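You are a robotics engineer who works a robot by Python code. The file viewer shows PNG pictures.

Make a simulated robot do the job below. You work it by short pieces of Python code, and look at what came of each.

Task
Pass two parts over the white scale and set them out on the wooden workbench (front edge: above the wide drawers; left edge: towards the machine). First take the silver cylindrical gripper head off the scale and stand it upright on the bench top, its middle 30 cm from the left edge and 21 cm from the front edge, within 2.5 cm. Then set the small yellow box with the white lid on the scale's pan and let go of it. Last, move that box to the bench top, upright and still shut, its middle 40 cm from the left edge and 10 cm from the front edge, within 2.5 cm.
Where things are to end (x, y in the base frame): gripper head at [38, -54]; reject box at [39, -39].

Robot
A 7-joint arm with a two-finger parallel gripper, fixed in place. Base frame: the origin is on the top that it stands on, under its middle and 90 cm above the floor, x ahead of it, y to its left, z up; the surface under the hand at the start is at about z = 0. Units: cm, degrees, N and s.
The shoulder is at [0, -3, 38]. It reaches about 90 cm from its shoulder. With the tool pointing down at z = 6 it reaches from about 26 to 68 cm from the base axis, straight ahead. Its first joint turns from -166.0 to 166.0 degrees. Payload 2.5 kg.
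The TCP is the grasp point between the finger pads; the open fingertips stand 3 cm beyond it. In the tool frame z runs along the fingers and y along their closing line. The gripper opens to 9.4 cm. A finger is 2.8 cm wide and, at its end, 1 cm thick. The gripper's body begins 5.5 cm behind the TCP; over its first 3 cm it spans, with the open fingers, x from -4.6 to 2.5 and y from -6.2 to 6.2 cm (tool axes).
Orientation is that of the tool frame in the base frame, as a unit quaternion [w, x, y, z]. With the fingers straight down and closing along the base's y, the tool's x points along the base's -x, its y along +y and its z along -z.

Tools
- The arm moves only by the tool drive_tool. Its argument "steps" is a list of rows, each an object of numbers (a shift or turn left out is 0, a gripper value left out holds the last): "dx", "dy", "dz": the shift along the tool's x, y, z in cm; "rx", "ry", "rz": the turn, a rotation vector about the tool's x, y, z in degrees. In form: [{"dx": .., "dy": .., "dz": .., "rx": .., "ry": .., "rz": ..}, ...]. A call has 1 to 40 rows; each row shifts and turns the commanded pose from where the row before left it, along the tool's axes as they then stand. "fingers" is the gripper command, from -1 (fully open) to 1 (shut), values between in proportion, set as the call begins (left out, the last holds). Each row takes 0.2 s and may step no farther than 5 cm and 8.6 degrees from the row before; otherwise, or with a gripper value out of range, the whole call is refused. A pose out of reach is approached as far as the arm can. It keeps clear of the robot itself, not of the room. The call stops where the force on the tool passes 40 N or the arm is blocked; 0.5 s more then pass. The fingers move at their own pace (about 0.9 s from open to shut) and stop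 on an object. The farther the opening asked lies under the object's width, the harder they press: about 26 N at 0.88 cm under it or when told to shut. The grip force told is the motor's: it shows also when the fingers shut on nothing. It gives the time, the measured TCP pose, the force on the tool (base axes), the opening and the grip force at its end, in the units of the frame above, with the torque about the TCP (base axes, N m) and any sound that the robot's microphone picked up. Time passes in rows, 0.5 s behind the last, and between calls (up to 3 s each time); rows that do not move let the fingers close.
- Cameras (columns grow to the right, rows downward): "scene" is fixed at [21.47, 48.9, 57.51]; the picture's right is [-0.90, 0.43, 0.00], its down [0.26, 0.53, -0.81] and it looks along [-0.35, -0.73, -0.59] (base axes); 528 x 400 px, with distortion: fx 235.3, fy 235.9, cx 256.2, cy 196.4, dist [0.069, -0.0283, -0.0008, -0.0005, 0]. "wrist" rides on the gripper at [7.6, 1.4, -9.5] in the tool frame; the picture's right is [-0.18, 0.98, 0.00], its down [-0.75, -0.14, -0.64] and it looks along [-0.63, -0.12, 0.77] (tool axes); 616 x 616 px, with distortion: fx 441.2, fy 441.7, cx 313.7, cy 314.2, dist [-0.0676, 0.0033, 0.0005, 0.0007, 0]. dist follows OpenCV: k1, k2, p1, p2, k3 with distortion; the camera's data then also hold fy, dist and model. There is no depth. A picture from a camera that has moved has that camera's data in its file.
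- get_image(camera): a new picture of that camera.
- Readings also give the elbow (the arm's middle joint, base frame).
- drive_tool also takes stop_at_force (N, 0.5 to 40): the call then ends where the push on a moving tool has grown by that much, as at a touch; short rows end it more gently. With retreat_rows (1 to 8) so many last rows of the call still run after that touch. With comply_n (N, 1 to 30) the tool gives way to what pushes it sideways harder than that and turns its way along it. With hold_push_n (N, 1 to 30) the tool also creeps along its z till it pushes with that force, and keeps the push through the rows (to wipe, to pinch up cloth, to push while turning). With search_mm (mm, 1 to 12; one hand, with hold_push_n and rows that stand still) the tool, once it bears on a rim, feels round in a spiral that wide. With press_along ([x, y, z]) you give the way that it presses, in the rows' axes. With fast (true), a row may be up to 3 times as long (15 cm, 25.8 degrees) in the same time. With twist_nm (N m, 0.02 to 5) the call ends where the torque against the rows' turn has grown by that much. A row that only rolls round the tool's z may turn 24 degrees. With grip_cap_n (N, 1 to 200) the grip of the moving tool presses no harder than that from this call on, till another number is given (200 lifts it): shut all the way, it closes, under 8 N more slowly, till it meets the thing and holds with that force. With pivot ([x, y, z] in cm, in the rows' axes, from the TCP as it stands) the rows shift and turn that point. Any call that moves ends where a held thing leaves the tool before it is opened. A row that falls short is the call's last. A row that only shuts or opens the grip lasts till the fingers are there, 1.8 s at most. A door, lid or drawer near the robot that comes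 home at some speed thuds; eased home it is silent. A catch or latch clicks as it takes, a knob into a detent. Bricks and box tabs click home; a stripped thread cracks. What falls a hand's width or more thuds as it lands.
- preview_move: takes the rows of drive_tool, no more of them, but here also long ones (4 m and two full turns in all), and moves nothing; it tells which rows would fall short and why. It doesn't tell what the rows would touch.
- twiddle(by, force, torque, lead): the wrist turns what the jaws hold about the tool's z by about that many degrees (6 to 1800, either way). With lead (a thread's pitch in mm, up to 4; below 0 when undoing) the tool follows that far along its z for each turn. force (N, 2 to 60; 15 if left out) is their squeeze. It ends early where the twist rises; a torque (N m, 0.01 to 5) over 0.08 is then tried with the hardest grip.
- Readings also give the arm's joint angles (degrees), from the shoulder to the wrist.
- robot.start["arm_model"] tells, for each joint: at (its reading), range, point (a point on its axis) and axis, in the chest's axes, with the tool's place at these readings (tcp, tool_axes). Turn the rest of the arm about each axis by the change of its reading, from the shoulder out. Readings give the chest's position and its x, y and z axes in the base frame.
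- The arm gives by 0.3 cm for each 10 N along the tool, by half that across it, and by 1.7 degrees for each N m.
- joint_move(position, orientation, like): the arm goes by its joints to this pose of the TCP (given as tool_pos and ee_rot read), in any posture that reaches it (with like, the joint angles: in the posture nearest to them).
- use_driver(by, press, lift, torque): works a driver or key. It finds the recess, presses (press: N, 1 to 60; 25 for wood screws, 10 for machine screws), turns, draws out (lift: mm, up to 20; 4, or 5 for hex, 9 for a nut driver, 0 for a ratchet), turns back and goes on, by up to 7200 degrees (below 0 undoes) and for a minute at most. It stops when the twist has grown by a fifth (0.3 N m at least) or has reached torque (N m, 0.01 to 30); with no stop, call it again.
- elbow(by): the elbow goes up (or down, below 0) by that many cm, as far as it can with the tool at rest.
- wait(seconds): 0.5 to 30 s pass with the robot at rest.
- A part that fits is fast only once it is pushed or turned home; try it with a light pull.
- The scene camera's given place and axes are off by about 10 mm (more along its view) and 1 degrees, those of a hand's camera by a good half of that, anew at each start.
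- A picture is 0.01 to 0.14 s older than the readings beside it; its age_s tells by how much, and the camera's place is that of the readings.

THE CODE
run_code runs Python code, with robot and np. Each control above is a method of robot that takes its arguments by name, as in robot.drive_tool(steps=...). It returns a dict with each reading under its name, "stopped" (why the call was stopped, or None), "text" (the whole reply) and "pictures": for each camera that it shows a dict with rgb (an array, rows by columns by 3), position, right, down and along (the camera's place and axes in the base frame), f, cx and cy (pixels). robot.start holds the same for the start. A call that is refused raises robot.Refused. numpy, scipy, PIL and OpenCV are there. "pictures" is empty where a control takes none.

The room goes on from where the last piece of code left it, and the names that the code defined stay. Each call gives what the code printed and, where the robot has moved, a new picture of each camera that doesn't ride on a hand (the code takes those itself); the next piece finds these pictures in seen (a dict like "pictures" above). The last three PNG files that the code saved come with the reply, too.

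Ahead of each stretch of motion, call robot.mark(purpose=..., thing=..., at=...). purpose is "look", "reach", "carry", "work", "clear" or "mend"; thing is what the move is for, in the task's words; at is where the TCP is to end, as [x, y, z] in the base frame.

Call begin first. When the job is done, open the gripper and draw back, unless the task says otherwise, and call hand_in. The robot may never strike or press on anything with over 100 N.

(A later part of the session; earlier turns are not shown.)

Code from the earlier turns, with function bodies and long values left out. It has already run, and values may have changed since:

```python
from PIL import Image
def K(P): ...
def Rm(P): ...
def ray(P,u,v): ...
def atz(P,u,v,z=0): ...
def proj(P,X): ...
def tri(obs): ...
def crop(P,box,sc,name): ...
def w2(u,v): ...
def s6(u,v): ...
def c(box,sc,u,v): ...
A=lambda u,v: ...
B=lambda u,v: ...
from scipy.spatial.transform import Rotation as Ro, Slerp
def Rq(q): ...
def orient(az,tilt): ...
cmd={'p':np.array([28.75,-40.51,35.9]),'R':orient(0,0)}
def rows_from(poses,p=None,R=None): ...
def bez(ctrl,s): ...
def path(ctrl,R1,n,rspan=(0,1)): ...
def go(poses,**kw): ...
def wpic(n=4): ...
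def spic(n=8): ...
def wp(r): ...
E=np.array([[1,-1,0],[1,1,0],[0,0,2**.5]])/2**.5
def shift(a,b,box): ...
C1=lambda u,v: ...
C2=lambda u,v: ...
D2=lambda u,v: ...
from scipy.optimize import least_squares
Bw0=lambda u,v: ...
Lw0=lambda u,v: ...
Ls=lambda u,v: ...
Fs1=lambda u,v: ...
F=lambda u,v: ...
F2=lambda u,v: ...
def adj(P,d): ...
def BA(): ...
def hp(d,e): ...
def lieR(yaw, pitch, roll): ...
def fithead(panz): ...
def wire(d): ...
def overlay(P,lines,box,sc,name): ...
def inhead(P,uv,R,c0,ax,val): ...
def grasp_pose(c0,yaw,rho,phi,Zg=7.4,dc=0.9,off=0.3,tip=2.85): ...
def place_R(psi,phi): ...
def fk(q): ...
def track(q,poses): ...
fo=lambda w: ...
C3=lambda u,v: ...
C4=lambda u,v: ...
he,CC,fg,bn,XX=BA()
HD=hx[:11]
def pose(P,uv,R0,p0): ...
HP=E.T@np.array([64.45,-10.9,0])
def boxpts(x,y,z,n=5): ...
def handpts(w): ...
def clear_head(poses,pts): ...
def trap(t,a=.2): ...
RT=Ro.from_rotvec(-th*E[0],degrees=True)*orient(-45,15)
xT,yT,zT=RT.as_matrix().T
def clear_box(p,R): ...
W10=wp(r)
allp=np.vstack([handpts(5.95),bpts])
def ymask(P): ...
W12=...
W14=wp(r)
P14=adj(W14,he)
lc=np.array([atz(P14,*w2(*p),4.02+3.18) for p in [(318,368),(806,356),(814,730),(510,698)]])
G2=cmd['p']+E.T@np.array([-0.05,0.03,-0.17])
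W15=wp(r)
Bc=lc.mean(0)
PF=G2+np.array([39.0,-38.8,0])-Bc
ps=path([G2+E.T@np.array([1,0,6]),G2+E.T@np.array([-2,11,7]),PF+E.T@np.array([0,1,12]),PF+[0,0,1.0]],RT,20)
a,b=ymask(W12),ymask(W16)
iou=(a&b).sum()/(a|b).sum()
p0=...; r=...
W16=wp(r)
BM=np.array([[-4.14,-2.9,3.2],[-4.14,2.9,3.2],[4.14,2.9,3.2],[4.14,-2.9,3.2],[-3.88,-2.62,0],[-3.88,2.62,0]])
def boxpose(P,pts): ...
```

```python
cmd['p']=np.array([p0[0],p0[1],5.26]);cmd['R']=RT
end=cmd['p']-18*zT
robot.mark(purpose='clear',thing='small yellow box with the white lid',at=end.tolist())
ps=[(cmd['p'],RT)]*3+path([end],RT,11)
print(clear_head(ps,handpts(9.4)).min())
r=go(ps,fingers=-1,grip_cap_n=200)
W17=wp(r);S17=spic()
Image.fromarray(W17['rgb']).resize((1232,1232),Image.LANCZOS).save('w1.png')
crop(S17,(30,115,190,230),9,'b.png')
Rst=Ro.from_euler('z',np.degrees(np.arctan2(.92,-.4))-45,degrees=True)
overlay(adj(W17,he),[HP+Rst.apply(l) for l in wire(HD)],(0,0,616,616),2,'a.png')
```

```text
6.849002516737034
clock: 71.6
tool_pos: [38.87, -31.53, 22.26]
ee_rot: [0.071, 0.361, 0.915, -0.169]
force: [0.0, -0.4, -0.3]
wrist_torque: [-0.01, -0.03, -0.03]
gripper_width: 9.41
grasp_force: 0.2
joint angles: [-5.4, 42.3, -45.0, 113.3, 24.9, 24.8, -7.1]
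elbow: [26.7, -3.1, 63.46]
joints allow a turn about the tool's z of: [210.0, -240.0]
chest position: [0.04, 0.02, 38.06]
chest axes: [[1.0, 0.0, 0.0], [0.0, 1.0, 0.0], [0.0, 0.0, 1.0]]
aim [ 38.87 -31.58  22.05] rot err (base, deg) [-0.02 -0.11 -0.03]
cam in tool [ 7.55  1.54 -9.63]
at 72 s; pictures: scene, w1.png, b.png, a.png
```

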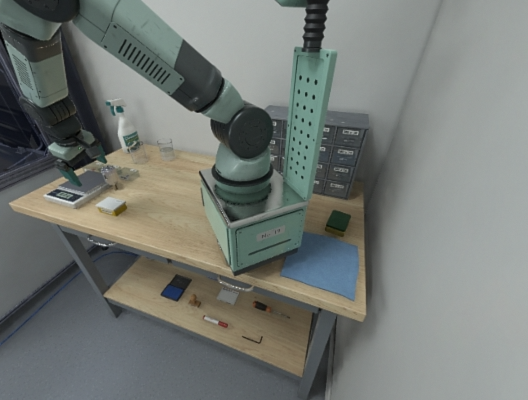

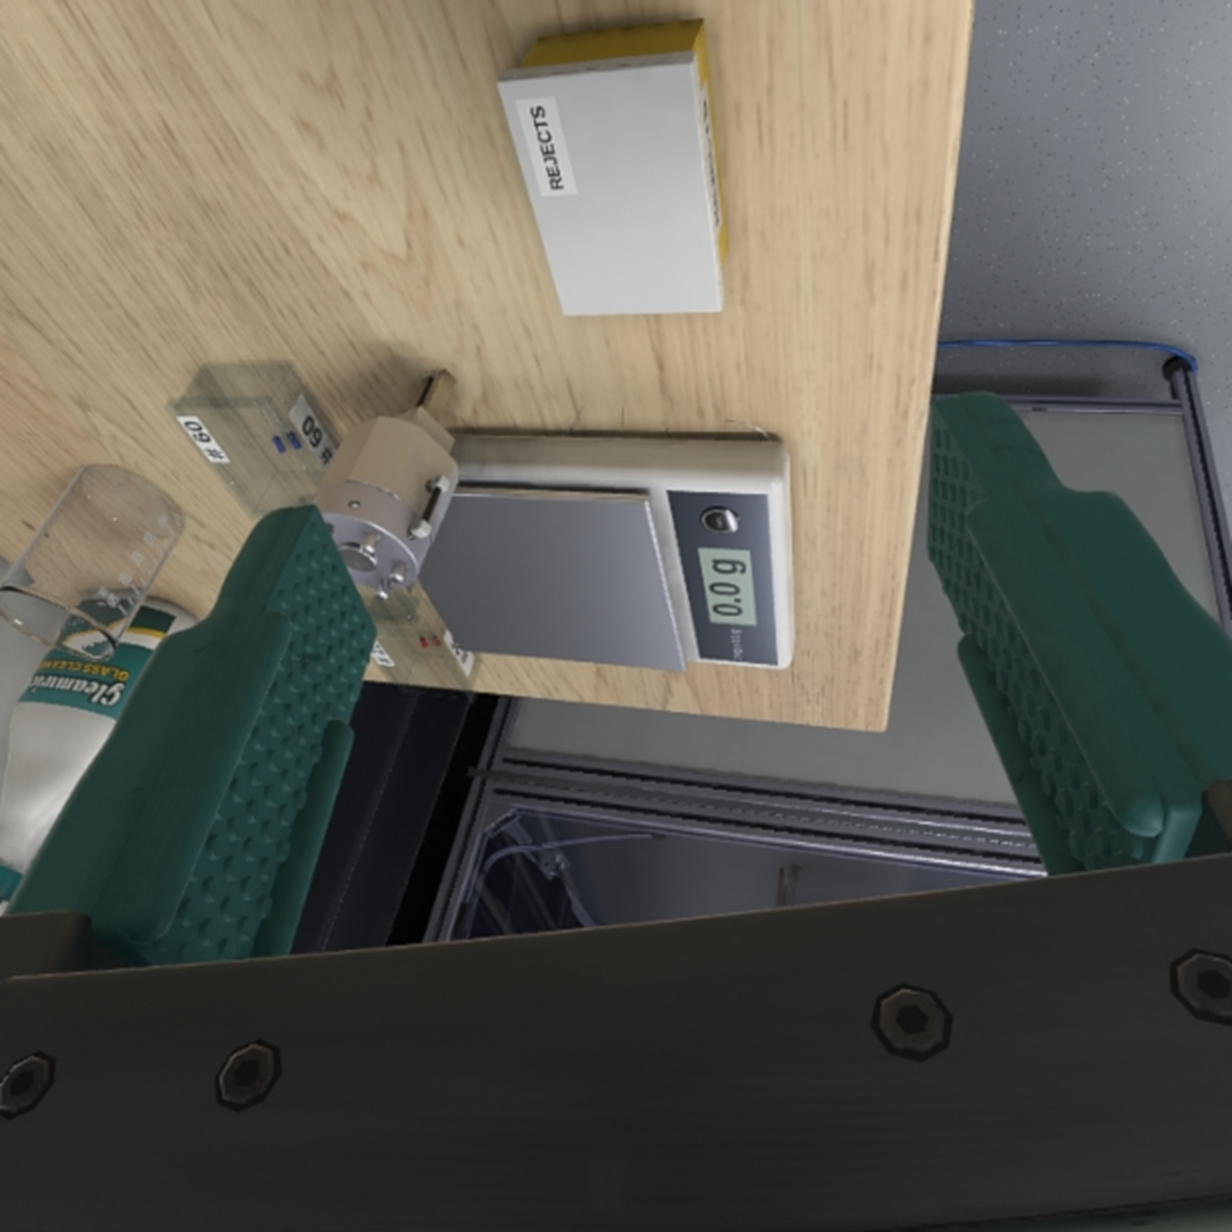

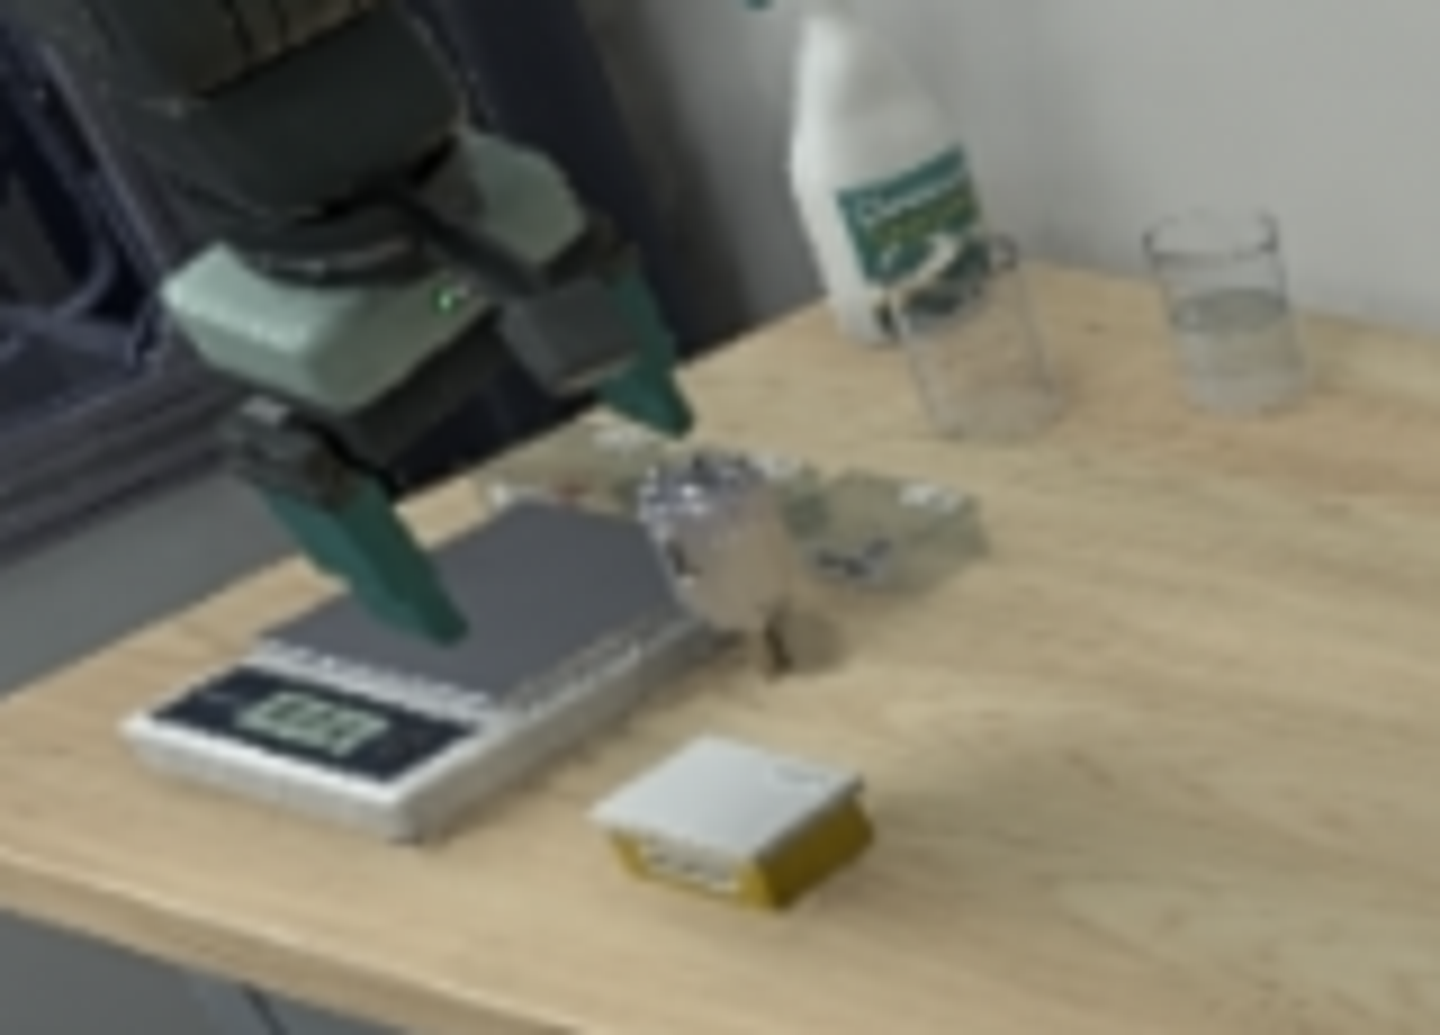

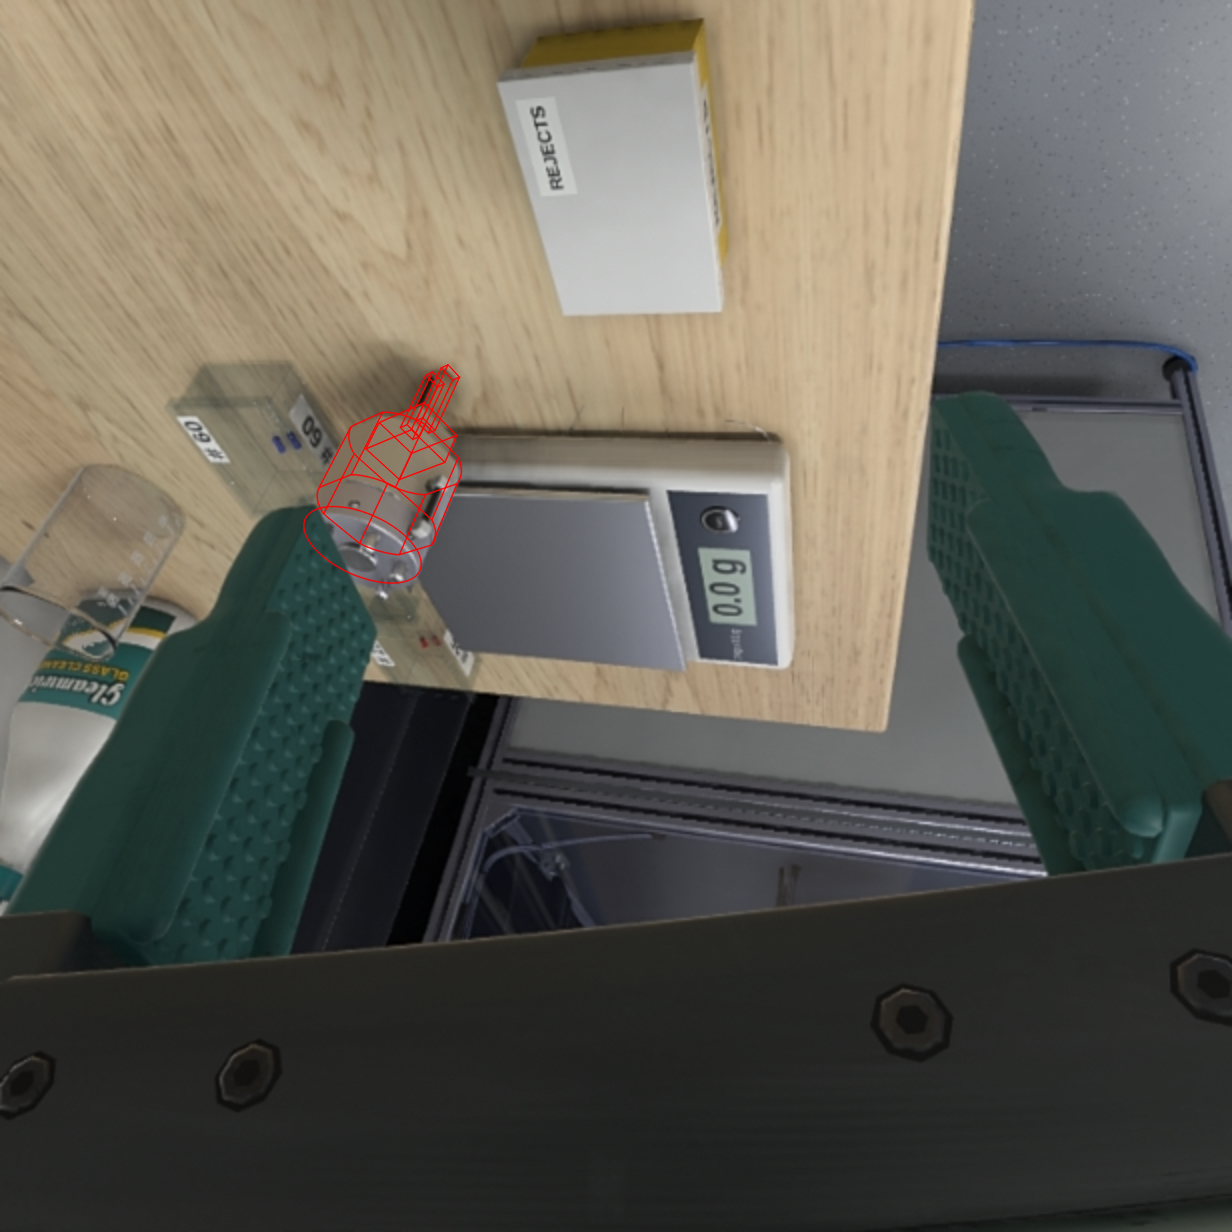

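```python
Q=adj(W17,he); a=np.radians(bn[0]); n1=np.array([np.cos(a),np.sin(a),0]); n2=np.array([-np.sin(a),np.cos(a),0])
bc=np.mean([atz(Q,*w2(*p),3.2) for p in [(498,84),(693,63),(722,312),(563,315)]],0); hc=atz(Q,*w2(440,380),0)
for nm,p in (('head',hc),('box',bc)): print(nm,p[:2],'from left %.1f from front %.1f'%(bn[1]-p@n1,bn[2]-p@n2))
print('pan FR now',E@atz(Q,*w2(646,502),4.02),'before',E@XX['panFR'])
boxpose(W17,[(498,84),(693,63),(722,312),(563,315),(539,39),(703,19)])
```

```text
head [ 37.91 -53.61] from left 30.3 from front 21.3
box [ 38.77 -38.73] from left 40.1 from front 10.2
pan FR now [67.98 -1.09  4.02] before [67.92 -1.23  4.02]
bench axes [54.77  0.04 -0.06  0.18  0.96  0.15] base [ 38.76 -38.7   -0.06] rms 0.6094632679763113
at 72 s; pictures: none, as the robot has not moved
```

Request:
hand_in()

```text
Handed in.
```

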